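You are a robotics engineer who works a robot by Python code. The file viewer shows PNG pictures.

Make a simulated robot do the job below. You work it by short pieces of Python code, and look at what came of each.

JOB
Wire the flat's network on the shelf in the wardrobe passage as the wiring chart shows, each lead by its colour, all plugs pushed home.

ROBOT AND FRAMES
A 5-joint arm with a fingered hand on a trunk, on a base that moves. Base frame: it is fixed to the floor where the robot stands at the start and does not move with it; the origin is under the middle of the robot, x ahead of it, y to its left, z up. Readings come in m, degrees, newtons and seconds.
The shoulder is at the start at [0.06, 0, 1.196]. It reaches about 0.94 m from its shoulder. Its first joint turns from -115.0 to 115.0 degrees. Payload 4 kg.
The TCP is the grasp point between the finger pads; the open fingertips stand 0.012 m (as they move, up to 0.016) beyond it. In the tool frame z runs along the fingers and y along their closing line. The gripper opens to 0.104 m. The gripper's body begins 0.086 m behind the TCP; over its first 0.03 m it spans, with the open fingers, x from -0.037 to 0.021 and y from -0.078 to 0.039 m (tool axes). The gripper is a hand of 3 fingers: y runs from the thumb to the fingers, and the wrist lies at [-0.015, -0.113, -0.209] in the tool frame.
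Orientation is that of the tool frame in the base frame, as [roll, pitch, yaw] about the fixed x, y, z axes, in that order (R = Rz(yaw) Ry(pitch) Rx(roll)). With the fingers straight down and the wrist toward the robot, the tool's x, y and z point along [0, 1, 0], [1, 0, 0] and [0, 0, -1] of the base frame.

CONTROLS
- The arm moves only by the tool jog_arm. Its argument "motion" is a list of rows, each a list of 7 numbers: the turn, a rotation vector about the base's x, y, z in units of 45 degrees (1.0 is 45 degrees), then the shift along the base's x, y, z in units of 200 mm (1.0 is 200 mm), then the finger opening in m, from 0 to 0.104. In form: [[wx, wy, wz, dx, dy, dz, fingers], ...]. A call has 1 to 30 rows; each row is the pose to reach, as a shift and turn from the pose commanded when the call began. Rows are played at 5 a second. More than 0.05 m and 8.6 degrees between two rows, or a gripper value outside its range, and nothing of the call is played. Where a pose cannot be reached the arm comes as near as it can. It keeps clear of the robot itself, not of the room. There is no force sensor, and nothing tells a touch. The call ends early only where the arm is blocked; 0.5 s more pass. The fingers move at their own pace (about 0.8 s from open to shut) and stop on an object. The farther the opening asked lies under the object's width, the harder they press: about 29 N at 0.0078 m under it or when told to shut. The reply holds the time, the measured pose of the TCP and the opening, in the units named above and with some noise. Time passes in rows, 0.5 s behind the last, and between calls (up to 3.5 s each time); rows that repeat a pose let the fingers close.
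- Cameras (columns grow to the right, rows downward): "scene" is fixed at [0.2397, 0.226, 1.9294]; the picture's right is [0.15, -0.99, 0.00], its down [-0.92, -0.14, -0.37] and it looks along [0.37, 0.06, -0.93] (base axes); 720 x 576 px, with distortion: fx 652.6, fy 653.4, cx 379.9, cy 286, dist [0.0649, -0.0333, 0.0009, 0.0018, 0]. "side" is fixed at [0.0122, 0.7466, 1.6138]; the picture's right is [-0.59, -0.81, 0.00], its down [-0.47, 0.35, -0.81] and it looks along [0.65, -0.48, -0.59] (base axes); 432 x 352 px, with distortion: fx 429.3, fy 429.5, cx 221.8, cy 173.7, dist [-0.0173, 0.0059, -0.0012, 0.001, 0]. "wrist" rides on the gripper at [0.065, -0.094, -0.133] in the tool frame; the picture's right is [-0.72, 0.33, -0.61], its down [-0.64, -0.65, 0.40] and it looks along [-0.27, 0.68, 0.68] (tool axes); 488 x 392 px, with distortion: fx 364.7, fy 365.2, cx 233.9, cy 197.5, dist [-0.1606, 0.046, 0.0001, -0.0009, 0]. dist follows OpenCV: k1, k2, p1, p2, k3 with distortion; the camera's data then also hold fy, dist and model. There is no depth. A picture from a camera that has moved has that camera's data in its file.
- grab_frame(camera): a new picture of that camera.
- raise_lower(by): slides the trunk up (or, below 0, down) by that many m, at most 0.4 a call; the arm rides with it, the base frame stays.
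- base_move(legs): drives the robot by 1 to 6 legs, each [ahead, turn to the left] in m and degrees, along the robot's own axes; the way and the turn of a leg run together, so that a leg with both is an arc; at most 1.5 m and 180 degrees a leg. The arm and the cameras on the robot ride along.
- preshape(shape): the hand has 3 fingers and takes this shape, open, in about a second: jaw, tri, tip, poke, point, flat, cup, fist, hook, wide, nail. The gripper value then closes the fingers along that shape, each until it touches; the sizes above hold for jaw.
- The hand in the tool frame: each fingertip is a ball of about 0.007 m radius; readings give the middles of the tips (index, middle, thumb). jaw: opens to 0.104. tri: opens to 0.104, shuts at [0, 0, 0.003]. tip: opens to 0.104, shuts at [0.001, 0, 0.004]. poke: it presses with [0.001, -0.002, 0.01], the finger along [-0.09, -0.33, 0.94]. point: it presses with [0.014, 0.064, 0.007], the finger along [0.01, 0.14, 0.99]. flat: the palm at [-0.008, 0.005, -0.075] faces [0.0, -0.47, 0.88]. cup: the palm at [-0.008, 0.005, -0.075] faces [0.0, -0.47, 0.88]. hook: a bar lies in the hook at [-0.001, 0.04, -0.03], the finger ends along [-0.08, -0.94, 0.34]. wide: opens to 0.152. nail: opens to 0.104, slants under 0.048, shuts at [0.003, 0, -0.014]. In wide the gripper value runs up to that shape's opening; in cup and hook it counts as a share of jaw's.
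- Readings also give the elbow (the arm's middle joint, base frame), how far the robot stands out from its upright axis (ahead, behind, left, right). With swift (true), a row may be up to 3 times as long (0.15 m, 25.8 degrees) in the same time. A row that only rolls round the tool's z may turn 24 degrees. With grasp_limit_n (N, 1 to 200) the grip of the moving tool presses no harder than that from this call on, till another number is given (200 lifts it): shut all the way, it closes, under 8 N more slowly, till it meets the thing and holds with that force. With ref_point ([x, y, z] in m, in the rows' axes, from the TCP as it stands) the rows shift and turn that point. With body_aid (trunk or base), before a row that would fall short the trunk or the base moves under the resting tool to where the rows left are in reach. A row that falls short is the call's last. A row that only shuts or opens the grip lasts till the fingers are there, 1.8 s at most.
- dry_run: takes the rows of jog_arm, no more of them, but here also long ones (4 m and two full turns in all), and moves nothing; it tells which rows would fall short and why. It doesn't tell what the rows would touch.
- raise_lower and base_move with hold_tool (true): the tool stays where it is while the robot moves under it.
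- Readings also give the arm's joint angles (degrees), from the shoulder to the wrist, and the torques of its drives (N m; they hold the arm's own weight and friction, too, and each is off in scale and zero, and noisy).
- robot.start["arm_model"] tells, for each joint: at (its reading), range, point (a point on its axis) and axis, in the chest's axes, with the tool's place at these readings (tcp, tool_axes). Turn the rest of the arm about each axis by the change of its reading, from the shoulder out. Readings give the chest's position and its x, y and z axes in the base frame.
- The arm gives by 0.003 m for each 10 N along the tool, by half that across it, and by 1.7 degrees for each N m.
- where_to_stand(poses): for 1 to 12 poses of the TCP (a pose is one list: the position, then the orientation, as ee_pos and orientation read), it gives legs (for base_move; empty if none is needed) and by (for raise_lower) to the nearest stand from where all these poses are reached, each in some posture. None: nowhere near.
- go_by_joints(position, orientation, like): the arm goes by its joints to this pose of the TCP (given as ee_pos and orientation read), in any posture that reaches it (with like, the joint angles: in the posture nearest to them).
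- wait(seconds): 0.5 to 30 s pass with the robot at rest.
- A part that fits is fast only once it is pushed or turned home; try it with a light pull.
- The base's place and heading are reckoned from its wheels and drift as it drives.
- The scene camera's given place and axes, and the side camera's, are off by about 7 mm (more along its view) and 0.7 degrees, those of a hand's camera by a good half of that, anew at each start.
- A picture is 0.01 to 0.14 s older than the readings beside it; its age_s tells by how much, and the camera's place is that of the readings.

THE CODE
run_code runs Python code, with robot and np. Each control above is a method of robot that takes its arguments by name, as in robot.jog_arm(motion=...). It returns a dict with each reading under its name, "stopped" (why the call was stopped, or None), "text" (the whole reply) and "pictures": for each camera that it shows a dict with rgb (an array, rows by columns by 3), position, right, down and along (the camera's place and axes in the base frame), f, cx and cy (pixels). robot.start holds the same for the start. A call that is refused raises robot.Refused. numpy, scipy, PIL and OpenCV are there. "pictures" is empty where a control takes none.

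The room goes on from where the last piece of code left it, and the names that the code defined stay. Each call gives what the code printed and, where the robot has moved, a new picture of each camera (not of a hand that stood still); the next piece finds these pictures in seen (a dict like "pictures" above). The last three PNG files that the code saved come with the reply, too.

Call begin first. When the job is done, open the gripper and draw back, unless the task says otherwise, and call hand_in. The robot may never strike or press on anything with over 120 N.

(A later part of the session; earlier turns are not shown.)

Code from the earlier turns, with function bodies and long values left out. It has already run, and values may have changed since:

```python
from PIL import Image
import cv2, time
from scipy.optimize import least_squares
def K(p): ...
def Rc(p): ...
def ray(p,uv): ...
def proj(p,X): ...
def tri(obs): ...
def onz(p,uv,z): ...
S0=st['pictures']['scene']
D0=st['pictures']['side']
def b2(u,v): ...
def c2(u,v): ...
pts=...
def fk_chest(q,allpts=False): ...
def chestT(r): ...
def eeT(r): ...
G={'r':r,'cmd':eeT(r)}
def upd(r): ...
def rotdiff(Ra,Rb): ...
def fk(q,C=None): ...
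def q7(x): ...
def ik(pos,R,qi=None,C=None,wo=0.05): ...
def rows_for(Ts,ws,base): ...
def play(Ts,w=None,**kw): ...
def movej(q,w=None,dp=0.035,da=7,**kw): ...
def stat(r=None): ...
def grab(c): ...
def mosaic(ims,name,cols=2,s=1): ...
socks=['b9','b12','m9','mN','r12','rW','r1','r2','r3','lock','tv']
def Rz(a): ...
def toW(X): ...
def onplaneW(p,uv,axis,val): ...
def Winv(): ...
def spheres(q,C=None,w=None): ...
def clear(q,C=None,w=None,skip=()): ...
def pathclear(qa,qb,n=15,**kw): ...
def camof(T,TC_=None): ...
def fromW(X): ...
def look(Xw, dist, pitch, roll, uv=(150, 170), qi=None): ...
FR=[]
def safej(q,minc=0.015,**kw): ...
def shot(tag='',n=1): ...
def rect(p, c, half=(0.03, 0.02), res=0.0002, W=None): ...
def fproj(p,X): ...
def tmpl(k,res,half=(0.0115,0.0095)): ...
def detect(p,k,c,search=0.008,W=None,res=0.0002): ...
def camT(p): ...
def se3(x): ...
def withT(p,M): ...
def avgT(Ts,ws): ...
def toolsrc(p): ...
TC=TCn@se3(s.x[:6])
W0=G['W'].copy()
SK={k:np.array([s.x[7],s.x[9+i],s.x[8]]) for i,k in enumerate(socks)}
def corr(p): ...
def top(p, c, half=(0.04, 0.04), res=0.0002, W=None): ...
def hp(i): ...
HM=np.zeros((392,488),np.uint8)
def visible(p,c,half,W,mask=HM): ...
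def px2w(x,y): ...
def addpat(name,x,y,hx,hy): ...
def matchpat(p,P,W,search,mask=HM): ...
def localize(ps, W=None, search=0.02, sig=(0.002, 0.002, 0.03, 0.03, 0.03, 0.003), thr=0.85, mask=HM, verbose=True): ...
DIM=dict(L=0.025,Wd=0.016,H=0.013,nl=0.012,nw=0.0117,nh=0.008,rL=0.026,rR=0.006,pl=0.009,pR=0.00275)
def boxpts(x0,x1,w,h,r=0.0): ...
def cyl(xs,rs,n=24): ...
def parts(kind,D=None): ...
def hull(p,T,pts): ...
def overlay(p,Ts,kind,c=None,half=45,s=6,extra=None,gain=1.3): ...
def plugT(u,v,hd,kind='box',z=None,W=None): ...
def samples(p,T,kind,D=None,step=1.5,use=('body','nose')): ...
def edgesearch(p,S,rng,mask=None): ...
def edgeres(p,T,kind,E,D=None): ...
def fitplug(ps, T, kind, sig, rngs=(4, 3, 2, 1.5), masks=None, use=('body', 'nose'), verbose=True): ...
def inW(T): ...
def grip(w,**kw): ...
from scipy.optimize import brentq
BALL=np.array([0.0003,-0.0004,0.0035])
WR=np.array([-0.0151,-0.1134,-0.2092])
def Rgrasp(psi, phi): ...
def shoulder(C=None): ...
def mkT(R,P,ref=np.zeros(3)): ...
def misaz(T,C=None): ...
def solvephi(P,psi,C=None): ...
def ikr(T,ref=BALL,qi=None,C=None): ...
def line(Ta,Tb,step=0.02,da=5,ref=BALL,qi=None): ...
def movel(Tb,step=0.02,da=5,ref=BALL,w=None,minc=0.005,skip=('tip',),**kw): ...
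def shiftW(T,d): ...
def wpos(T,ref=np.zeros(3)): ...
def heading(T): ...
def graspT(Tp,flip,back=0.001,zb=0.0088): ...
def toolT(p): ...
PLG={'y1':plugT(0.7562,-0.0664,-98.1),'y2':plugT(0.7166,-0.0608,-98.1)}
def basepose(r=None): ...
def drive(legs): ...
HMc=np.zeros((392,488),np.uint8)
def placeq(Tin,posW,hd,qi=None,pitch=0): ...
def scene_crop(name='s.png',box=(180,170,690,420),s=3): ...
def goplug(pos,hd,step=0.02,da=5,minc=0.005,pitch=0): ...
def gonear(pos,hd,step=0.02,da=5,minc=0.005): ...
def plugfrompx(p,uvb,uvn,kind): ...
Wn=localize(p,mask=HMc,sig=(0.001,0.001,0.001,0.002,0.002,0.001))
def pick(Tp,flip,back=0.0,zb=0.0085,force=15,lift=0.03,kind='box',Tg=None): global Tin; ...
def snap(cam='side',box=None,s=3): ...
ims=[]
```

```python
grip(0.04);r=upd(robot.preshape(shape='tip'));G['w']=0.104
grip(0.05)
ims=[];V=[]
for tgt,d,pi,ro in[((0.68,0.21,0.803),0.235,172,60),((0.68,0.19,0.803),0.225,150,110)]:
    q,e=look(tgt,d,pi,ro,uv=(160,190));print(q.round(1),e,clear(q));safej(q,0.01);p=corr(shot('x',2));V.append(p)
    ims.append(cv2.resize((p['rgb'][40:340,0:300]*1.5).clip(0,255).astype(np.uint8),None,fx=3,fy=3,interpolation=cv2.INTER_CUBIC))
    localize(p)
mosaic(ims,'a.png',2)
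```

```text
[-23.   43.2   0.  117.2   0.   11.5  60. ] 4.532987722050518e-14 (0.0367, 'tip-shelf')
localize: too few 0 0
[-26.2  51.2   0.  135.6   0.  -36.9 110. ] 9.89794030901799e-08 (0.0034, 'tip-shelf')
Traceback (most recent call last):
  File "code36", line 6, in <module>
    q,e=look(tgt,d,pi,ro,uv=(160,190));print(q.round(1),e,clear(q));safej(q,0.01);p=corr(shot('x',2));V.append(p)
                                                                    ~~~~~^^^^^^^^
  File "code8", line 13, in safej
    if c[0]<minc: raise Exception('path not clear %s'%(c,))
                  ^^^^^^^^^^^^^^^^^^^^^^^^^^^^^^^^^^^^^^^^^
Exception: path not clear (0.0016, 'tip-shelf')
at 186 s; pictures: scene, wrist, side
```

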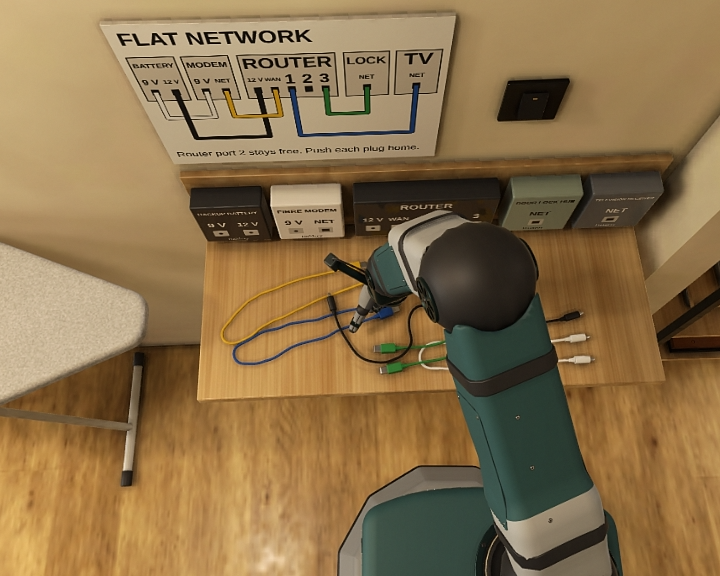

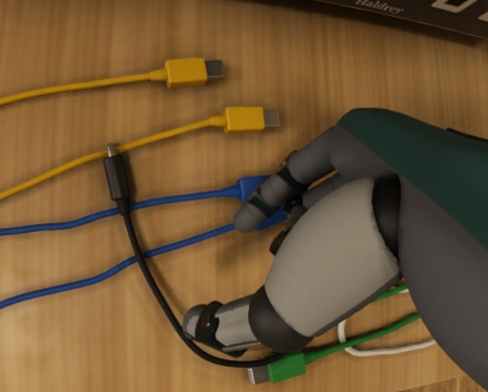

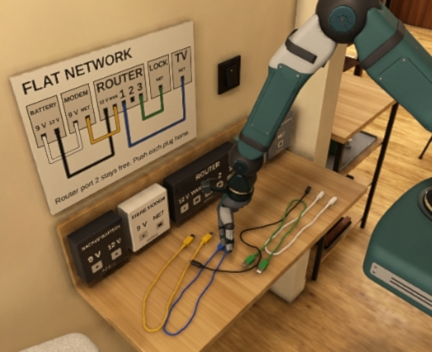

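```python
safej([10,5,0,125,0,35,60])
S1=grab('scene');D1=grab('side')
# refine the scene camera's pose from the known sockets, shelf corners and plugs
obs=[(SK[k],b2(*pts[k][0]),c2(*pts[k][1])) for k in socks]+[(np.array([0.7562,-0.0664,0.809]),b2(*pts['y1'][0]),c2(*pts['y1'][1])),(np.array([0.7166,-0.0608,0.809]),b2(*pts['y2'][0]),c2(*pts['y2'][1])),(np.array([0.7025,-0.191,0.807]),b2(*pts['k1'][0]),c2(*pts['k1'][1])),(np.array([0.672,-0.192,0.807]),b2(*pts['k2'][0]),c2(*pts['k2'][1]))]
FIX={}
for name,p,j in(('scene',S0,1),('side',D0,2)):
    M0=np.linalg.inv(W0)@camT(p)
    f=lambda x:np.r_[np.concatenate([fproj(withT(p,M0@se3(x)),o[0])[0]-o[j] for o in obs])/0.4,x/np.array([.012]*3+[.008,.008,.012])]
    s=least_squares(f,np.zeros(6),x_scale=0.01);FIX[name]=M0@se3(s.x);print(name,np.degrees(s.x[:3]),s.x[3:],np.sqrt(np.mean(s.fun[:-6]**2))*.4)
def fixed(name,p=None):   # camera in the wall frame
    return withT(p or grab(name),FIX[name])
Sw=fixed('scene',S1)
for n,uv in {'foot1':(126,486),'foot2':(139,355),'wallfloor':(180,344)}.items(): print(n,onz(Sw,uv,0.01))
for n,uv in {'FL':(198,399),'FR':(665,380)}.items(): print(n,onz(Sw,uv,0.8))
print(basepose())
for z in(0.1,0.25):print(z,[onz(Sw,uv,z)[:2].round(3) for uv in[(338,575),(338,545),(366,495),(418,465),(478,466)]])
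Image.fromarray(S1['rgb']).crop((280,420,640,576)).resize((1440,624),Image.LANCZOS).save('a.png')
```

```text
scene [-0.2479  0.21   -0.3475] [ 0.0014  0.0026 -0.0055] 0.2218847346137055
side [-0.4024  0.2992 -0.4242] [-0.0044  0.001   0.0018] 0.26672737257671186
foot1 [0.4634 0.8626 0.01  ]
foot2 [0.8393 0.8632 0.01  ]
wallfloor [0.868  0.7435 0.01  ]
FL [0.5241 0.4709 0.8   ]
FR [ 0.5239 -0.3439  0.8   ]
(np.float64(0.1806344072706203), np.float64(-0.011973032034592889), np.float64(-2.4971455017645834))
0.1 [array([0.212, 0.272]), array([0.282, 0.27 ]), array([0.4  , 0.194]), array([0.471, 0.05 ]), array([ 0.462, -0.112])]
0.25 [array([0.217, 0.264]), array([0.281, 0.262]), array([0.39 , 0.192]), array([0.455, 0.06 ]), array([ 0.447, -0.089])]
at 189 s; pictures: scene, wrist, side, a.png
```

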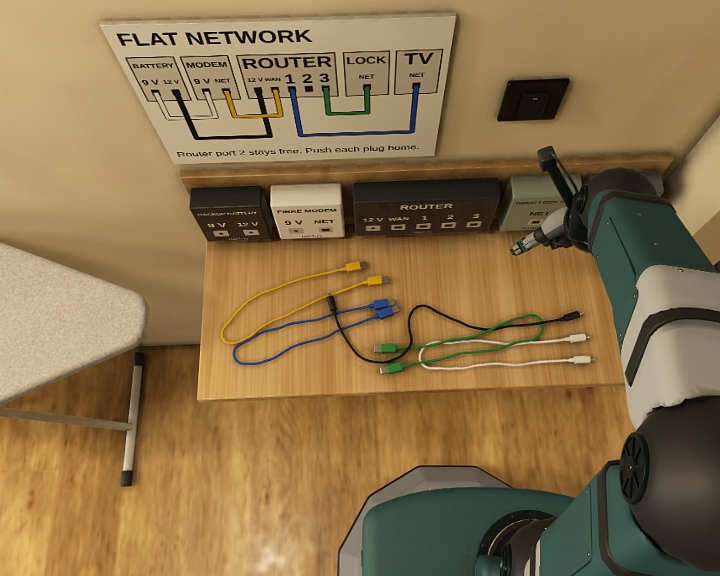

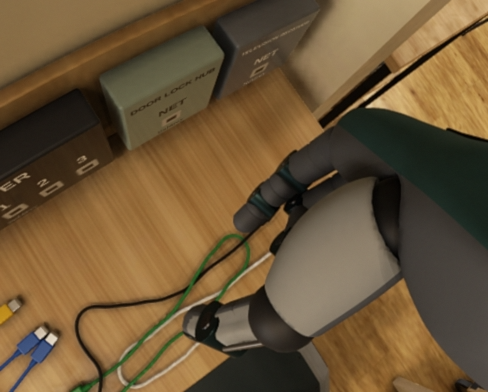

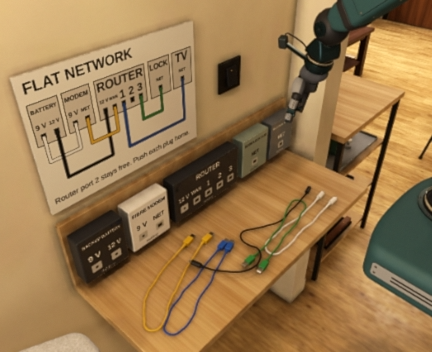

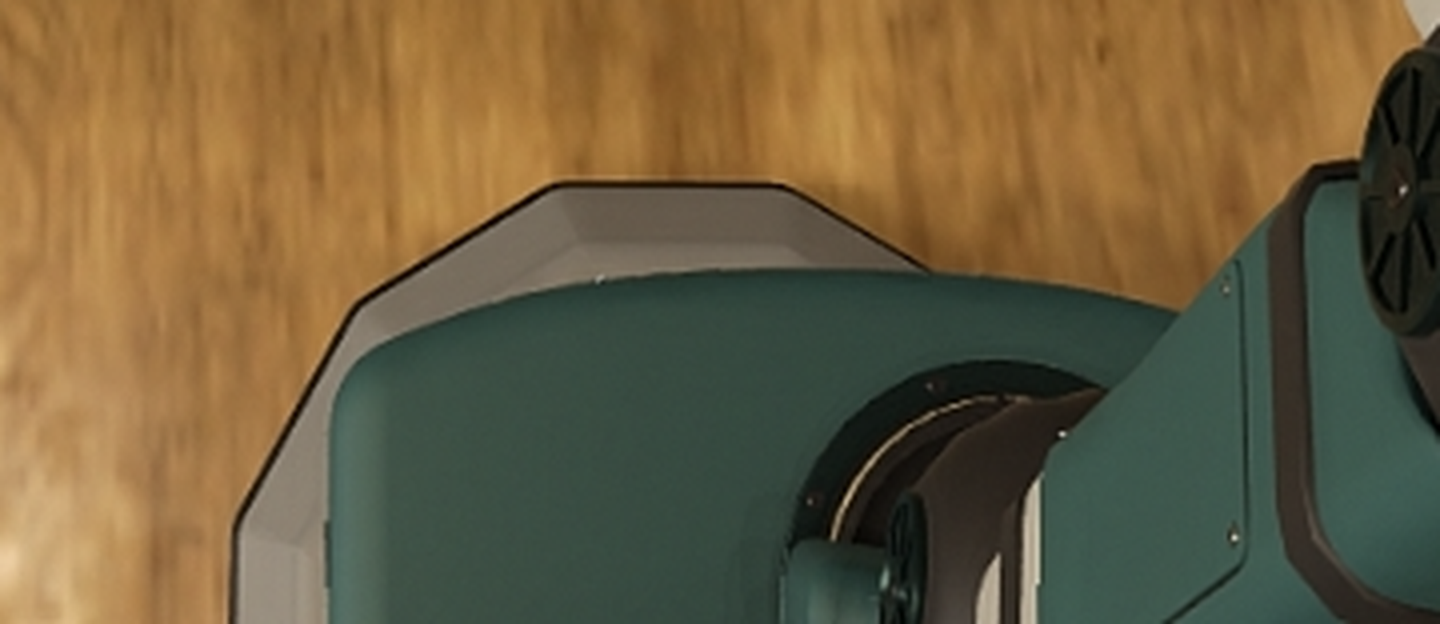

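```python
safej([0,0,0,125,0,30,60])
u,v,h=basepose();drive([[0.135-u,0]])
u,v,h=basepose();drive([[0,-90-h]])
u,v,h=basepose();drive([[-(0.45-v),0]]);print(G['r']['text'])
```

```text
base [ 0.1309 -0.0061 -2.4971] [0.545, 0.286, 0.326, 0.326]
base [  0.1327  -0.0067 -89.1971] [0.546, 0.286, 0.326, 0.326]
base [  0.1333   0.4428 -89.1971] [0.545, 0.286, 0.326, 0.326]
t: 199.0
ee_pos: [0.1853, -0.0227, 1.1474]
orientation: [-156.1, -21.3, -45.0]
width: 0.0497
shape: tip
fingertips: [[-0.0004, 0.0324, 0.0036], [-0.009, -0.0042, -0.0472], [0.0004, -0.0327, 0.0037]]
joint angles: [-0.1, 0.2, 0.0, 124.6, 0.0, 30.3, 60.2]
joint torques: [-0.65, -8.79, 0.64, -7.13, -0.03, -0.51, -0.01]
elbow: [0.0584, 0.3669, 1.5347]
trunk travel left (down, up): [-0.709, 0.281]
robot x, y, heading: [0.0417, 0.4627, -77.7]
stands out: [0.545, 0.286, 0.326, 0.326]
chest position: [0.0383, 0.4628, 1.1953]
chest axes: [[0.2171, -0.9761, 0.0004], [0.9761, 0.2171, -0.0001], [0.0, 0.0004, 1.0]]
at 199 s; pictures: scene, wrist, side
```

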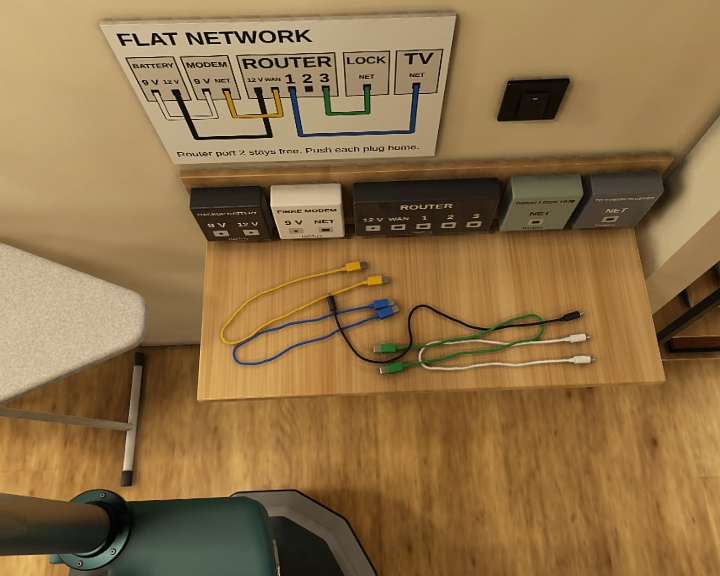

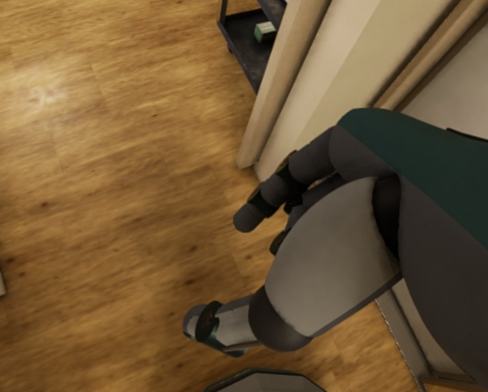

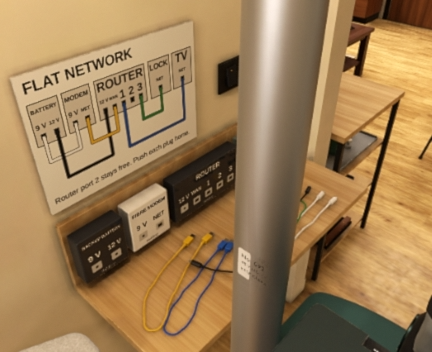

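```python
Sw=fixed('scene');Dw=fixed('side')
for z in(1.0,1.1,1.2):print(z,onz(Sw,(100,530),z),onz(Sw,(262,505),z))
print([onz(Dw,uv,z) for uv,z in[((283,100),1.45),((283,100),1.4),((283,100),1.35)]],Dw['position'],Sw['position'])
ims=[]
for q in([-60,0,0,100,0,-40,60],[-103,0,0,85,0,-40,60],[-103,-10,0,60,0,-60,60]):
    print(pathclear(G['r']['joint angles'],q),wpos(fk(q)))
safej([-60,0,0,100,0,-40,60]);ims.append(shot()['rgb'])
safej([-103,10,0,85,0,-60,60]);ims.append(shot()['rgb'])
safej([-103,20,0,60,0,-100,60]);ims.append(shot()['rgb']);p=corr(FR[-1]);print(fproj(p,fromW(Dw['position'])),fproj(p,fromW(Sw['position'])))
mosaic(ims,'a.png',3,1.2)
```

```text
1.0 [0.3132 0.5351 1.    ] [0.3329 0.3234 1.    ]
1.1 [0.3092 0.4962 1.1   ] [0.3268 0.3072 1.1   ]
1.2 [0.3051 0.4574 1.2   ] [0.3207 0.291  1.2   ]
[array([0.343 , 0.4569, 1.45  ]), array([0.3978, 0.3721, 1.4   ]), array([0.4526, 0.2874, 1.35  ])] [0.1656 0.7313 1.6119] [0.2757 0.1721 1.9336]
(0.1743, 'tip-wall') [0.6741 0.1273 1.6242]
(0.0949, 'tip-wall') [0.6625 0.5564 1.7663]
(0.2151, 'tip-wall') [0.3056 0.4672 2.0257]
[[-8763083.246  -4909202.0529]] [[316.0599 -71.3754]]
at 212 s; pictures: scene, wrist, side, a.png
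```

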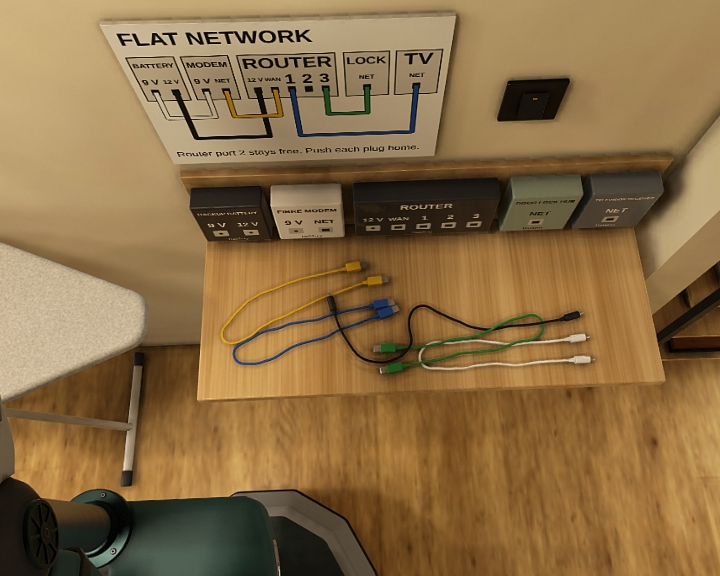

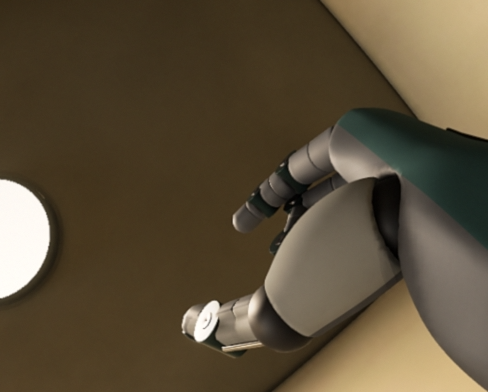

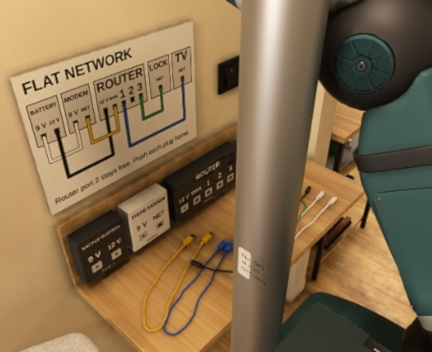

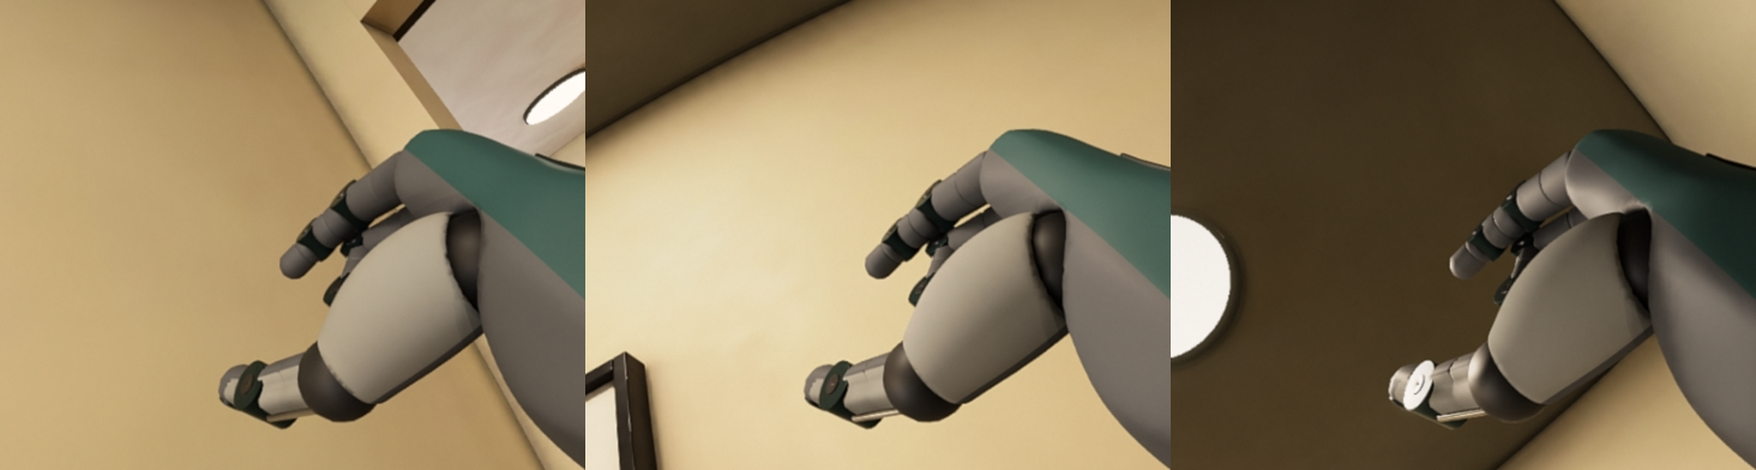

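```python
stat()
safej([-70,15,0,70,0,-70,60]);safej([-60,0,0,110,0,20,60]);safej([-65,10,0,120,0,10,60]);stat()
def trunk(by):
    Tc=np.linalg.inv(chestT(G['r']))@G['cmd'];r=upd(robot.raise_lower(by=by));G['cmd']=chestT(r)@Tc;stat()
trunk(-0.08)
def reloc(tgts=((0.81,0.15,0.89),),d=0.33,pitch=135,roll=60,search=0.03):
    ps=[]
    for t in tgts:
        q,e=look(t,d,pitch,roll,uv=(170,130));safej(q,0.02);ps.append(corr(shot('loc')))
    W=localize(ps,search=search,mask=HMc|HM,sig=(0.0015,0.0015,0.03,0.03,0.03,0.003))
    if W is not None:G['W']=W
    print('base',np.round(basepose(),4));return ps
ps=reloc(((0.81,0.05,0.89),(0.81,0.3,0.89)));mosaic([p['rgb'] for p in ps],'a.png')
```

```text
t 212.0 pos [0.412, 0.6165, 1.8242] ori [26.9, 16.9, 173.9] w 0.0497 q [-102.8, 19.7, 0.0, 60.5, 0.0, -99.9, 60.2] err mm [ 1.  -1.6  1.5] deg [-0.16  0.34 -0.14] chest [0.0376, 0.4622, 1.1954]
t 220.9 pos [0.5852, 0.3215, 1.1417] ori [-165.8, -33.6, 24.6] w 0.0497 q [-64.8, 10.0, 0.0, 119.8, 0.0, 10.2, 59.8] err mm [ 0.2 -2.9  1. ] deg [-0.13  0.18  0.03] chest [0.0374, 0.4621, 1.1955]
t 222.4 pos [0.5868, 0.3228, 1.0638] ori [-166.0, -33.7, 24.6] w 0.0497 q [-64.8, 9.9, 0.0, 119.8, 0.0, 10.3, 59.8] err mm [ 1.2 -2.2  2.3] deg [-0.24  0.02 -0.08] chest [0.038, 0.4627, 1.1164]
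loc n 40 rms px 0.24 rot [-0.09 -0.03  1.65] shift mm [-5.4  7.2 -0.5] 
base [  0.1423   0.4502 -90.8466]
at 227 s; pictures: scene, wrist, side, a.png
```

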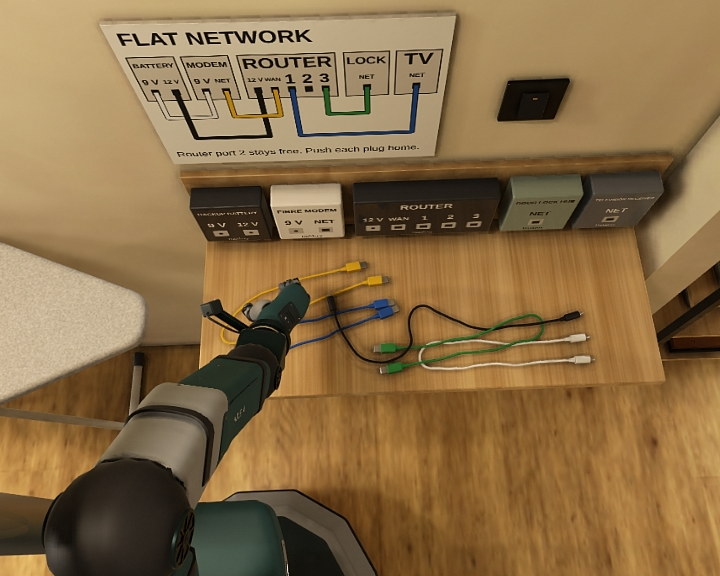

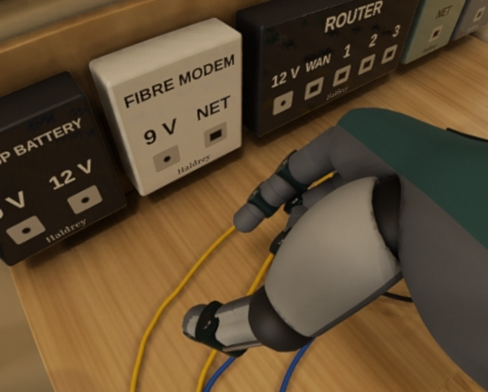

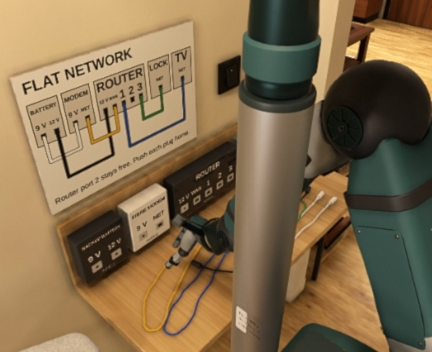

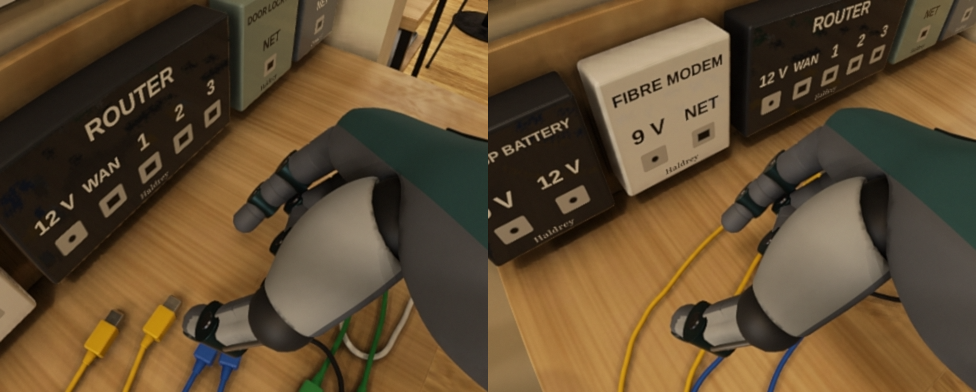

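```python
def gov(v):
    u0,v0,h=basepose();drive([[v0-v,0]])
def Cat(v):
    u0,v0,h=basepose();C=chestT(G['r']).copy();C[:3,3]+=C[:3,0]*(v0-v);return C
def vfor(T): return brentq(lambda v:misaz(T,Cat(v)),wpos(T,WR)[1]-0.25,wpos(T,WR)[1]+0.9)
Wsave=G['W'];G['W']=Wn.copy()
k1=fitplug(V[0],plugfrompx(V[0],(117,178),(112,148),'rnd'),'rnd',[1e-4,0.05,0.15,0.004,0.004,1e-5],use=('body',));k1W=Winv()@k1;print(inW(k1));G['W']=Wsave
PLG['k1']=G['W']@k1W
Tg=mkT(Rgrasp(heading(PLG['k1']),45),PLG['k1'][:3,3],BALL);v=vfor(Tg);print(v)
safej([-55,10,0,120,0,15,60]);gov(v)
ps=reloc(((0.81,0.28,0.89),));PLG['k1']=G['W']@k1W
grip(0.022)
Tg,phi=graspT(PLG['k1'],False,0,0.008);print(phi)
qh,M,ep,eo=ikr(shiftW(Tg,(0,0,0.04)));print(qh,ep,eo,clear(qh));safej(qh,0.01);p=corr(shot());stat()
Wl=localize(p,mask=HMc)
mosaic([overlay(p,[PLG['k1']],'rnd',half=70,s=5,gain=1.7)],'a.png')
```

```text
fit n 56 med px 0.27 d deg [0.  0.2 3. ] mm [0.42 0.23 0.  ]
uvz [0.6879 0.2365 0.806 ] rpy [ 0.   0.2 13.5]
0.6083880657892038
base [  0.1411   0.606  -90.4466] [0.399, 0.286, 0.466, 0.326]
loc n 22 rms px 0.05 rot [ 0.08 -0.04 -0.03] shift mm [1.  0.4 0.4] 
base [  0.1394   0.6037 -90.418 ]
45.02994344353148
[-57.3064  49.4343   0.     111.0308   0.     -36.1781  59.0391] 4.559240268785587e-10 0.0007998779818413905 (0.0411, 'tip-shelf')
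t 236.6 pos [0.6194, 0.3757, 0.8517] ori [180.0, -45.0, 26.5] w 0.0223 q [-57.1, 49.3, 0.0, 110.9, 0.0, -35.9, 58.9] err mm [-0.1 -3.2  1.9] deg [-0.04  0.1  -0.15] chest [0.0045, 0.6177, 1.1161]
loc n 9 rms px 0.03 rot [-0.07  0.03 -0.12] shift mm [ 0.8  0.4 -0.4]
at 237 s; pictures: scene, wrist, side, a.png
```

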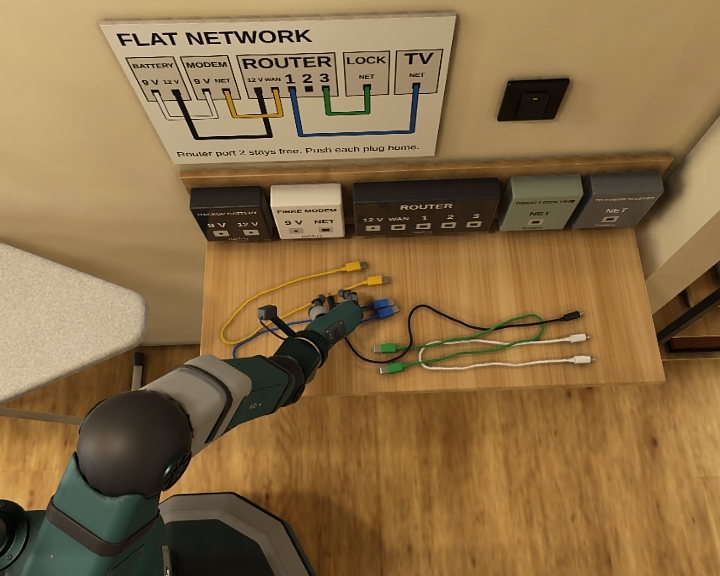

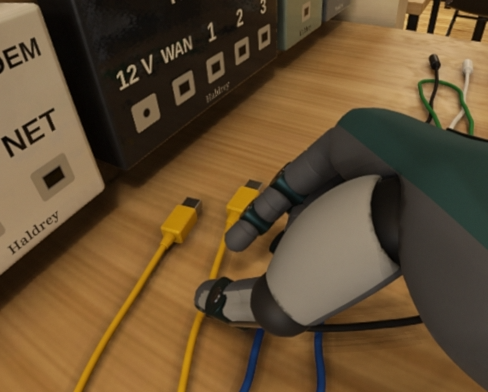

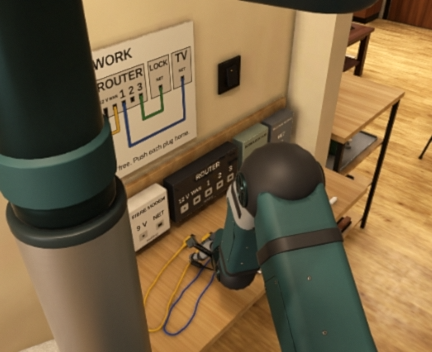

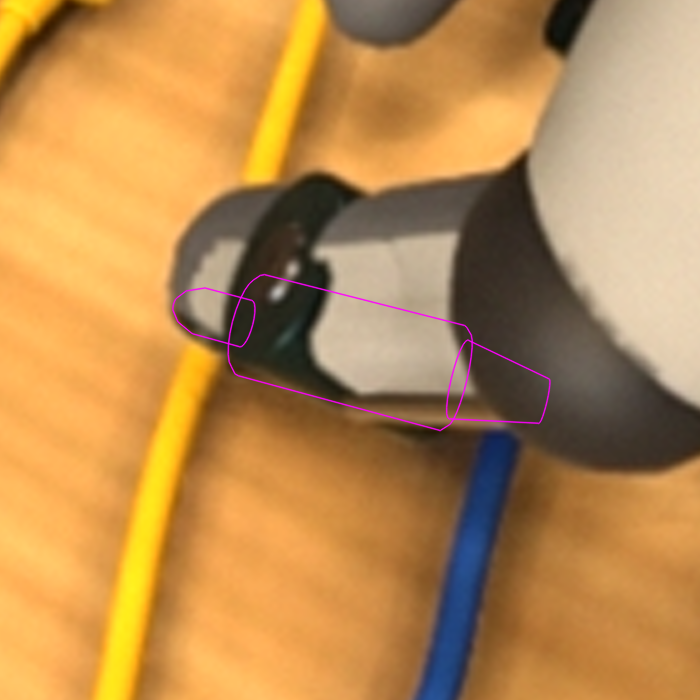

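```python
def sync():
    p=shot('sync');G['cmd']=avgT(toolsrc(p)[:3],(1,1,1));p['cmd']=G['cmd'].copy();return p
def toolT(p): return p['cmd']
def corr(p): return withT(p,p['cmd']@TC)
def fix(p=None,n=1,tight=True,search=0.012,verbose=True,mask=None):
    p=corr(p or shot('fix',n))
    W=localize(p,search=search,mask=HMc if mask is None else mask,sig=(0.0015,0.0015,0.002,0.003,0.003,0.002) if tight else (0.0015,0.0015,0.02,0.03,0.03,0.003),verbose=verbose)
    if W is not None:G['W']=W
    p['W']=G['W'].copy();return p
def drive(legs):
    r=upd(robot.base_move(legs=legs))
    if r['stopped'] or 'short' in r['text']:print('DRIVE',r['stopped'],r['text'])
    p=sync();print('base',np.round(basepose(),4));return p
def trunk(by):
    r=upd(robot.raise_lower(by=by));return sync()
def basepose(r=None):
    M=Winv()@chestT(r or G['r']);return M[0,3],M[1,3],np.degrees(np.arctan2(M[1,0],M[0,0]))
def hover(Tg,back=0.035,up=0.03):
    h=Rz(heading(Tg))[:,0];return shiftW(Tg,-back*h+np.array([0,0,up]))
p=fix(sync());PLG['k1']=G['W']@k1W
Tg,phi=graspT(PLG['k1'],False,0,0.008)
movel(hover(Tg));p=fix(n=2);PLG['k1']=G['W']@k1W
T2=fitplug(p,PLG['k1'],'rnd',[1e-4,0.03,0.05,0.002,0.002,0.001],masks=[HMc],use=('body',),rngs=(3,2,1.5));print(inW(T2))
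mosaic([overlay(p,[PLG['k1'],T2],'rnd',half=50,s=8,gain=1.7)],'a.png');stat()
```

```text
loc n 9 rms px 0.05 rot [-0.07  0.03 -0.14] shift mm [ 0.5 -0.6  0.2] 
loc n 9 rms px 0.06 rot [-0.09  0.05  0.05] shift mm [ 0.  -0.5 -0.6] 
fit n 52 med px 0.07 d deg [-0.  -0.1  0.2] mm [-4.7   4.53  9.85]
uvz [0.6823 0.2398 0.8159] rpy [ 0.   0.1 13.7]
t 238.3 pos [0.5884, 0.363, 0.8393] ori [179.0, -44.8, 25.5] w 0.0223 q [-54.9, 49.4, 0.0, 115.5, 0.0, -41.0, 58.2] err mm [-0.2  0.4 -0.7] deg [ 0.24 -0.24 -0.08] chest [0.0044, 0.6177, 1.1161]
at 238 s; pictures: scene, wrist, side, a.png
```

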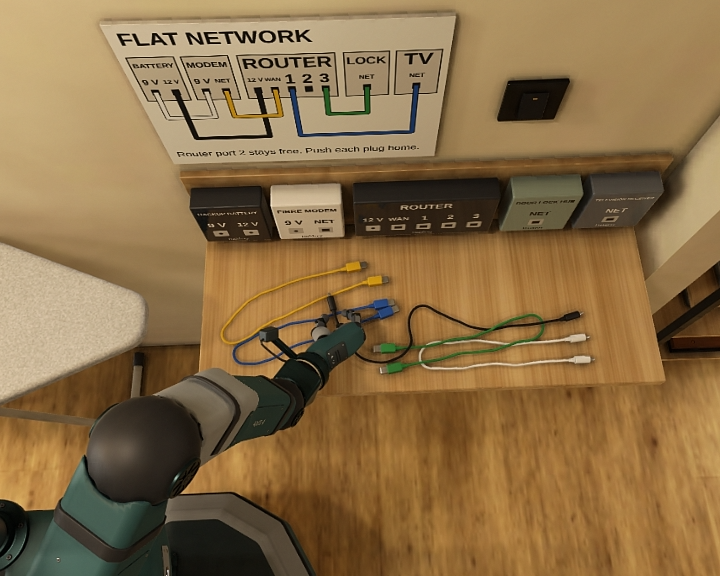

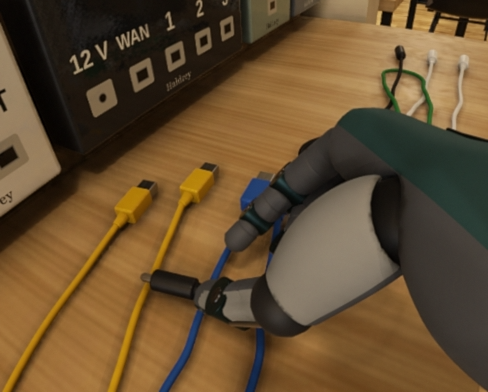

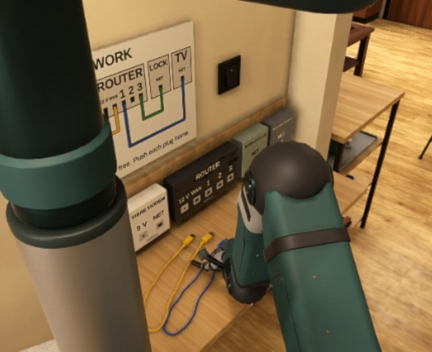

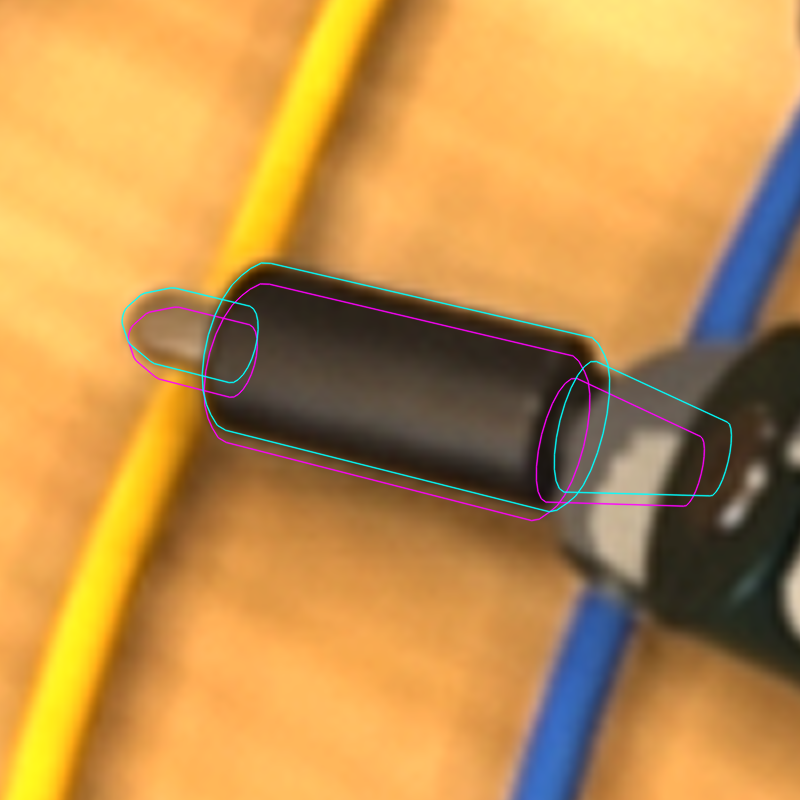

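```python
def rob(r,c=1.0): return np.sign(r)*c*np.sqrt(np.log1p((r/c)**2))
def fitplug(ps,T,kind,sig,rngs=(4,3,2,1.5),masks=None,use=('body','nose'),verbose=True,es=1.0):
    if isinstance(ps,dict):ps=[ps]
    masks=masks or [None]*len(ps);x=np.zeros(6);sig=np.array(sig,float)
    for rng in rngs:
        Es=[edgesearch(p,samples(p,T@se3(x),kind,use=use),rng,m) for p,m in zip(ps,masks)]
        f=lambda x:np.r_[rob(np.concatenate([edgeres(p,T@se3(x),kind,E) for p,E in zip(ps,Es)])/(0.3*rng))/(2.0*es),x/sig]
        x=least_squares(f,x,x_scale=sig).x
    r_=np.concatenate([edgeres(p,T@se3(x),kind,E) for p,E in zip(ps,Es)])
    if verbose:print('fit n',len(r_),'med px %.2f'%np.median(abs(r_)),'d deg',np.degrees(x[:3]).round(1),'mm',(x[3:]*1e3).round(2))
    return T@se3(x)
def inwall(p,W): return withT(p,np.linalg.inv(W)@camT(p))
views=[inwall(V[0],Wn),inwall(p,G['W'])];masks=[None,HMc];T=k1W.copy();keys=['rL','rR']
for rng in(3,2,1.5):
    Es=[edgesearch(v,samples(v,T,'rnd',use=('body',)),rng,m) for v,m in zip(views,masks)]
    def f(x):
        D=dict(DIM);D.update(zip(keys,x[6:]));return np.r_[rob(np.concatenate([edgeres(v,T@se3(x[:6]),'rnd',E,D) for v,E in zip(views,Es)])/0.5),x[:6]/np.array([1e-3,.05,.05,.002,.002,.002])]
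    s=least_squares(f,np.r_[np.zeros(6),[DIM[k] for k in keys]],x_scale='jac');DIM.update(zip(keys,s.x[6:]));T=T@se3(s.x[:6]);print(s.x[6:],inW(G['W']@T))
k1W=T
mosaic([overlay(v,T,'rnd',half=45,s=8,gain=1.7) for v in views],'a.png')
```

```text
[0.0251 0.0062] uvz [0.6879 0.2363 0.808 ] rpy [ 0.   0.  13.7]
[0.0251 0.0062] uvz [0.688  0.2364 0.808 ] rpy [ 0.  -0.  13.7]
[0.0251 0.0062] uvz [0.688  0.2364 0.808 ] rpy [ 0.  -0.  13.7]
at 238 s; pictures: a.png
```

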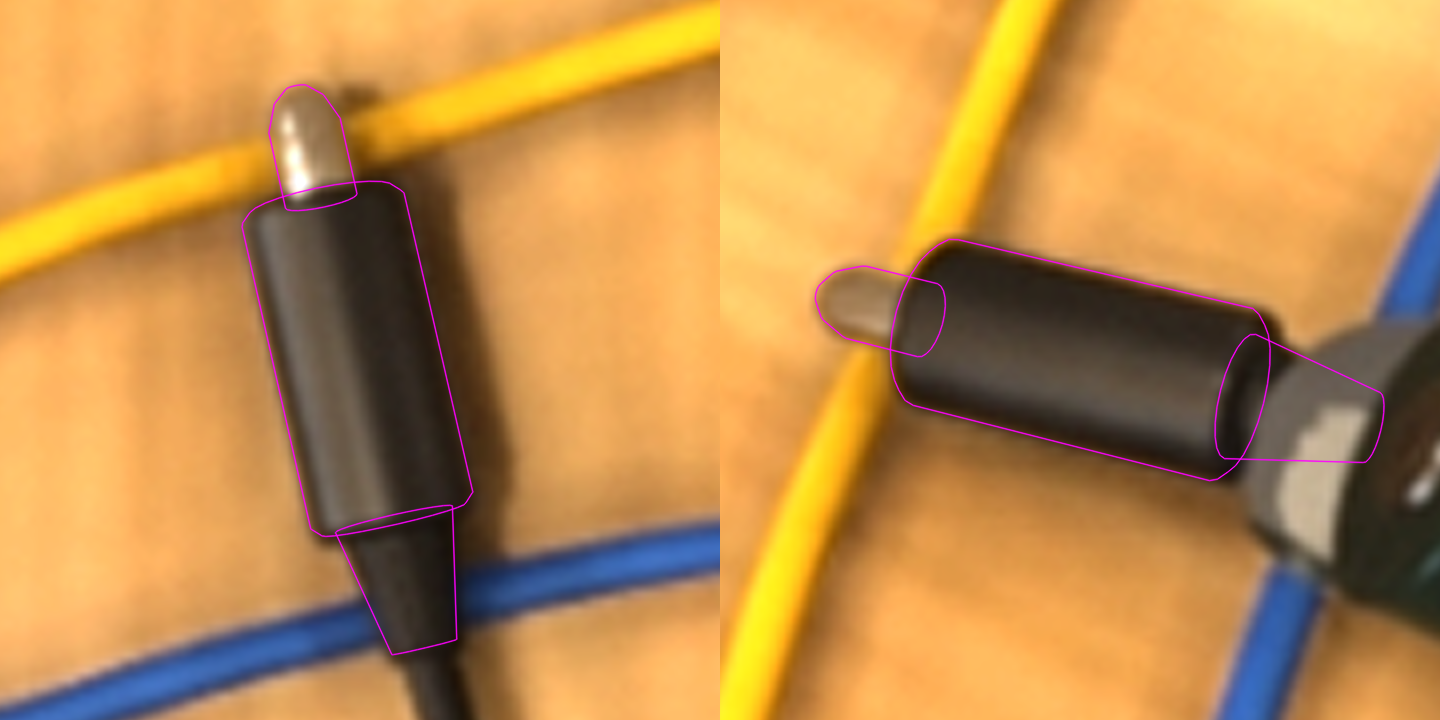

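```python
DIM['rL']=0.026;DIM['rR']=0.0061;k1W=k1W@se3(np.array([0,0,0,-0.0004,0,0]))
PLG['k1']=G['W']@k1W
def trueW(p,Wref,**kw):
    # true tool pose in the wall frame, from the box faces
    W=localize(corr(p),W=Wref,search=0.008,mask=HMc,sig=(0.002,0.002,0.002,0.003,0.003,0.003),verbose=False,**kw)
    return None if W is None else np.linalg.inv(W)@p['cmd']
def tipshift(a,b):
    out=[]
    for box in[(222,222,262,256),(195,276,245,312)]:
        x0,y0,x1,y1=box;t=a['rgb'][y0+3:y1-3,x0+8:x1-3].astype(np.float32).mean(2);im=b['rgb'][y0-5:y1+5,x0:x1+5].astype(np.float32).mean(2)
        t=cv2.resize(t,None,fx=5,fy=5,interpolation=cv2.INTER_CUBIC);im=cv2.resize(im,None,fx=5,fy=5,interpolation=cv2.INTER_CUBIC)
        _,mx,_,l=cv2.minMaxLoc(cv2.matchTemplate(im,t,cv2.TM_CCOEFF_NORMED));out.append((round(l[0]/5-8,1),round(l[1]/5-8,1)))
    return out
Tg,phi=graspT(PLG['k1'],False,0.001,0.012);print(phi)
movel(shiftW(Tg,(0,0,0.018)));movel(Tg,step=0.007);pa=fix();ims=[]
for zb in(0.0105,0.0095,0.0085,0.0075,0.0065):
    PLG['k1']=G['W']@k1W;Tg,phi=graspT(PLG['k1'],False,0.001,zb);movel(Tg);p=shot();M=trueW(p,G['W'])
    print(zb,(M@np.r_[BALL,1])[:3],G['r']['joint torques'],tipshift(pa,p),G['r']['fingertips'][::2]);ims.append(overlay(withT(p,M@TC),k1W,'rnd',half=50,s=4,gain=1.7))
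mosaic(ims,'a.png',5)
```

```text
44.74432343225667
loc n 3 rms px 0.04 rot [-0.05 -0.01  0.02] shift mm [-0.3 -1.2  0.6] 
0.0105 [0.6868 0.2357 0.8116] [-0.67, -18.78, 0.16, -4.03, 0.01, -0.85, 0.01] [(0.0, 0.0), (0.0, 0.0)] [[-0.0001, 0.0181, 0.0043], [-0.0002, -0.0191, 0.0027]]
0.0095 [0.687  0.2358 0.8107] [-0.7, -18.4, 0.53, -3.57, 0.04, -0.59, -0.05] [(0.0, 0.0), (-0.2, -0.4)] [[-0.0001, 0.0181, 0.0043], [0.0, -0.0194, 0.0034]]
0.0085 [0.6861 0.2358 0.8108] [-0.33, -16.7, 0.09, -2.96, 0.0, -0.24, -0.16] [(-0.2, 0.0), (-0.4, -2.8)] [[-0.0001, 0.0181, 0.0043], [0.0009, -0.0189, 0.003]]
0.0075 [0.6865 0.2354 0.8104] [-0.24, -16.56, 0.32, -2.71, 0.04, -0.27, -0.21] [(-0.4, 1.4), (-0.6, 0.8)] [[0.0001, 0.0154, 0.0032], [0.001, -0.0193, 0.0017]]
0.0065 [0.6876 0.2357 0.8107] [-0.34, -13.1, 0.21, -1.21, 0.02, 0.76, -0.32] [(0.8, -1.4), (-1.2, 0.2)] [[0.0002, 0.0192, 0.0037], [0.0014, -0.0196, 0.0026]]
at 247 s; pictures: scene, wrist, side, a.png
```

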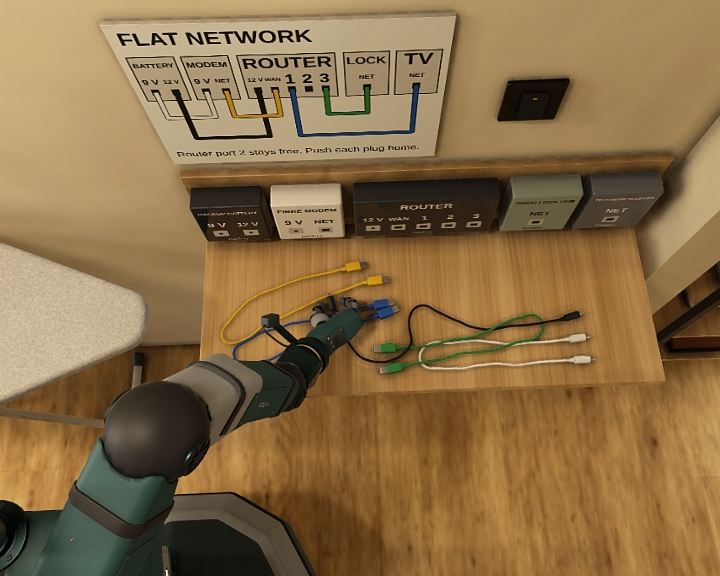

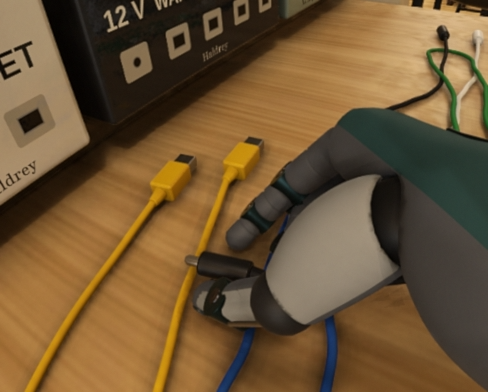

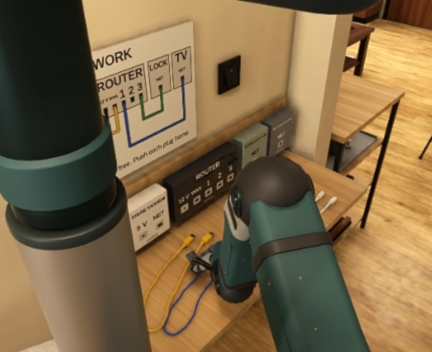

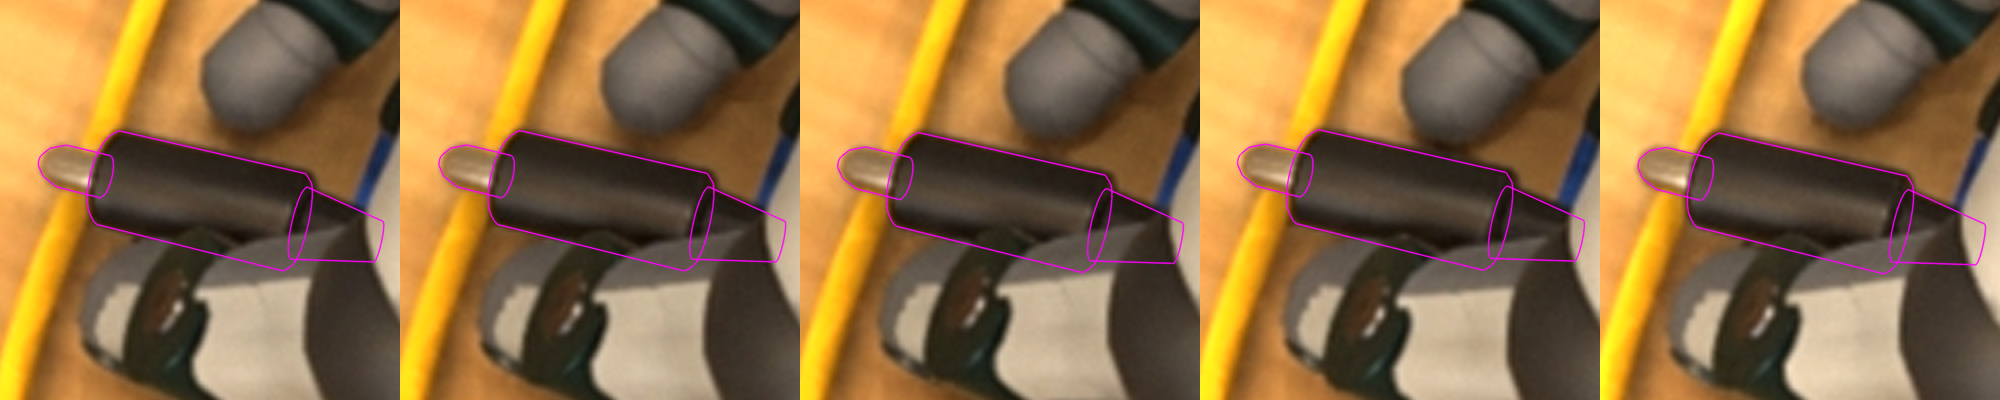

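```python
movel(shiftW(G['cmd'],(0,0,0.05)),step=0.012)
r=upd(robot.preshape(shape='nail'));G['w']=0.104
grip(0.024);pa=fix();print(G['r']['fingertips'])
BALLT=BALL.copy();BALLN=np.array([0.0022,-0.0003,-0.0143]);BALL[:]=BALLN
PLG['k1']=G['W']@k1W
Tg,phi=graspT(PLG['k1'],False,0.001,0.016);print(phi)
movel(shiftW(Tg,(0,0,0.015)),minc=-0.02);movel(Tg,step=0.007,minc=-0.02);pa=fix();ims=[];print(G['r']['joint torques'])
for zb in(0.013,0.011,0.0095,0.008):
    PLG['k1']=G['W']@k1W;Tg,phi=graspT(PLG['k1'],False,0.001,zb);movel(Tg,minc=-0.02);p=shot();M=trueW(p,G['W'])
    print(zb,(M@np.r_[BALL,1])[:3],G['r']['joint torques'],G['r']['fingertips'][::2]);ims.append(overlay(withT(p,M@TC),k1W,'rnd',half=60,s=4,gain=1.7))
mosaic(ims,'a.png',5)
```

```text
loc n 11 rms px 0.07 rot [-0.16  0.06  0.06] shift mm [-0.6 -0.1 -0.1] 
[[0.0024, 0.0187, -0.0141], [-0.009, -0.0042, -0.0472], [0.003, -0.02, -0.0144]]
46.19571760901613
loc n 3 rms px 0.07 rot [ 0.1  -0.   -0.03] shift mm [-0.5  0.4  0.2] 
[-0.49, -19.21, 0.38, -3.82, 0.06, -0.87, -0.01]
0.013 [0.6862 0.2351 0.8136] [-0.93, -17.28, 0.45, -2.98, 0.0, -0.35, -0.05] [[0.0024, 0.0187, -0.0141], [0.003, -0.02, -0.0144]]
0.011 [0.6868 0.2356 0.8129] [-1.78, -16.25, 0.19, -1.56, -0.01, 0.07, -0.07] [[0.0024, 0.0187, -0.0141], [0.003, -0.02, -0.0144]]
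0.0095 [0.6869 0.2349 0.8122] [-1.62, -14.2, 0.02, -1.26, -0.02, 0.42, -0.17] [[0.0021, 0.0195, -0.0139], [0.003, -0.02, -0.0144]]
0.008 [0.6873 0.2352 0.81  ] [-0.4, -15.05, 0.26, -1.58, -0.01, 0.11, -0.04] [[0.0033, 0.0192, -0.014], [0.003, -0.02, -0.0144]]
at 259 s; pictures: scene, wrist, side, a.png
```

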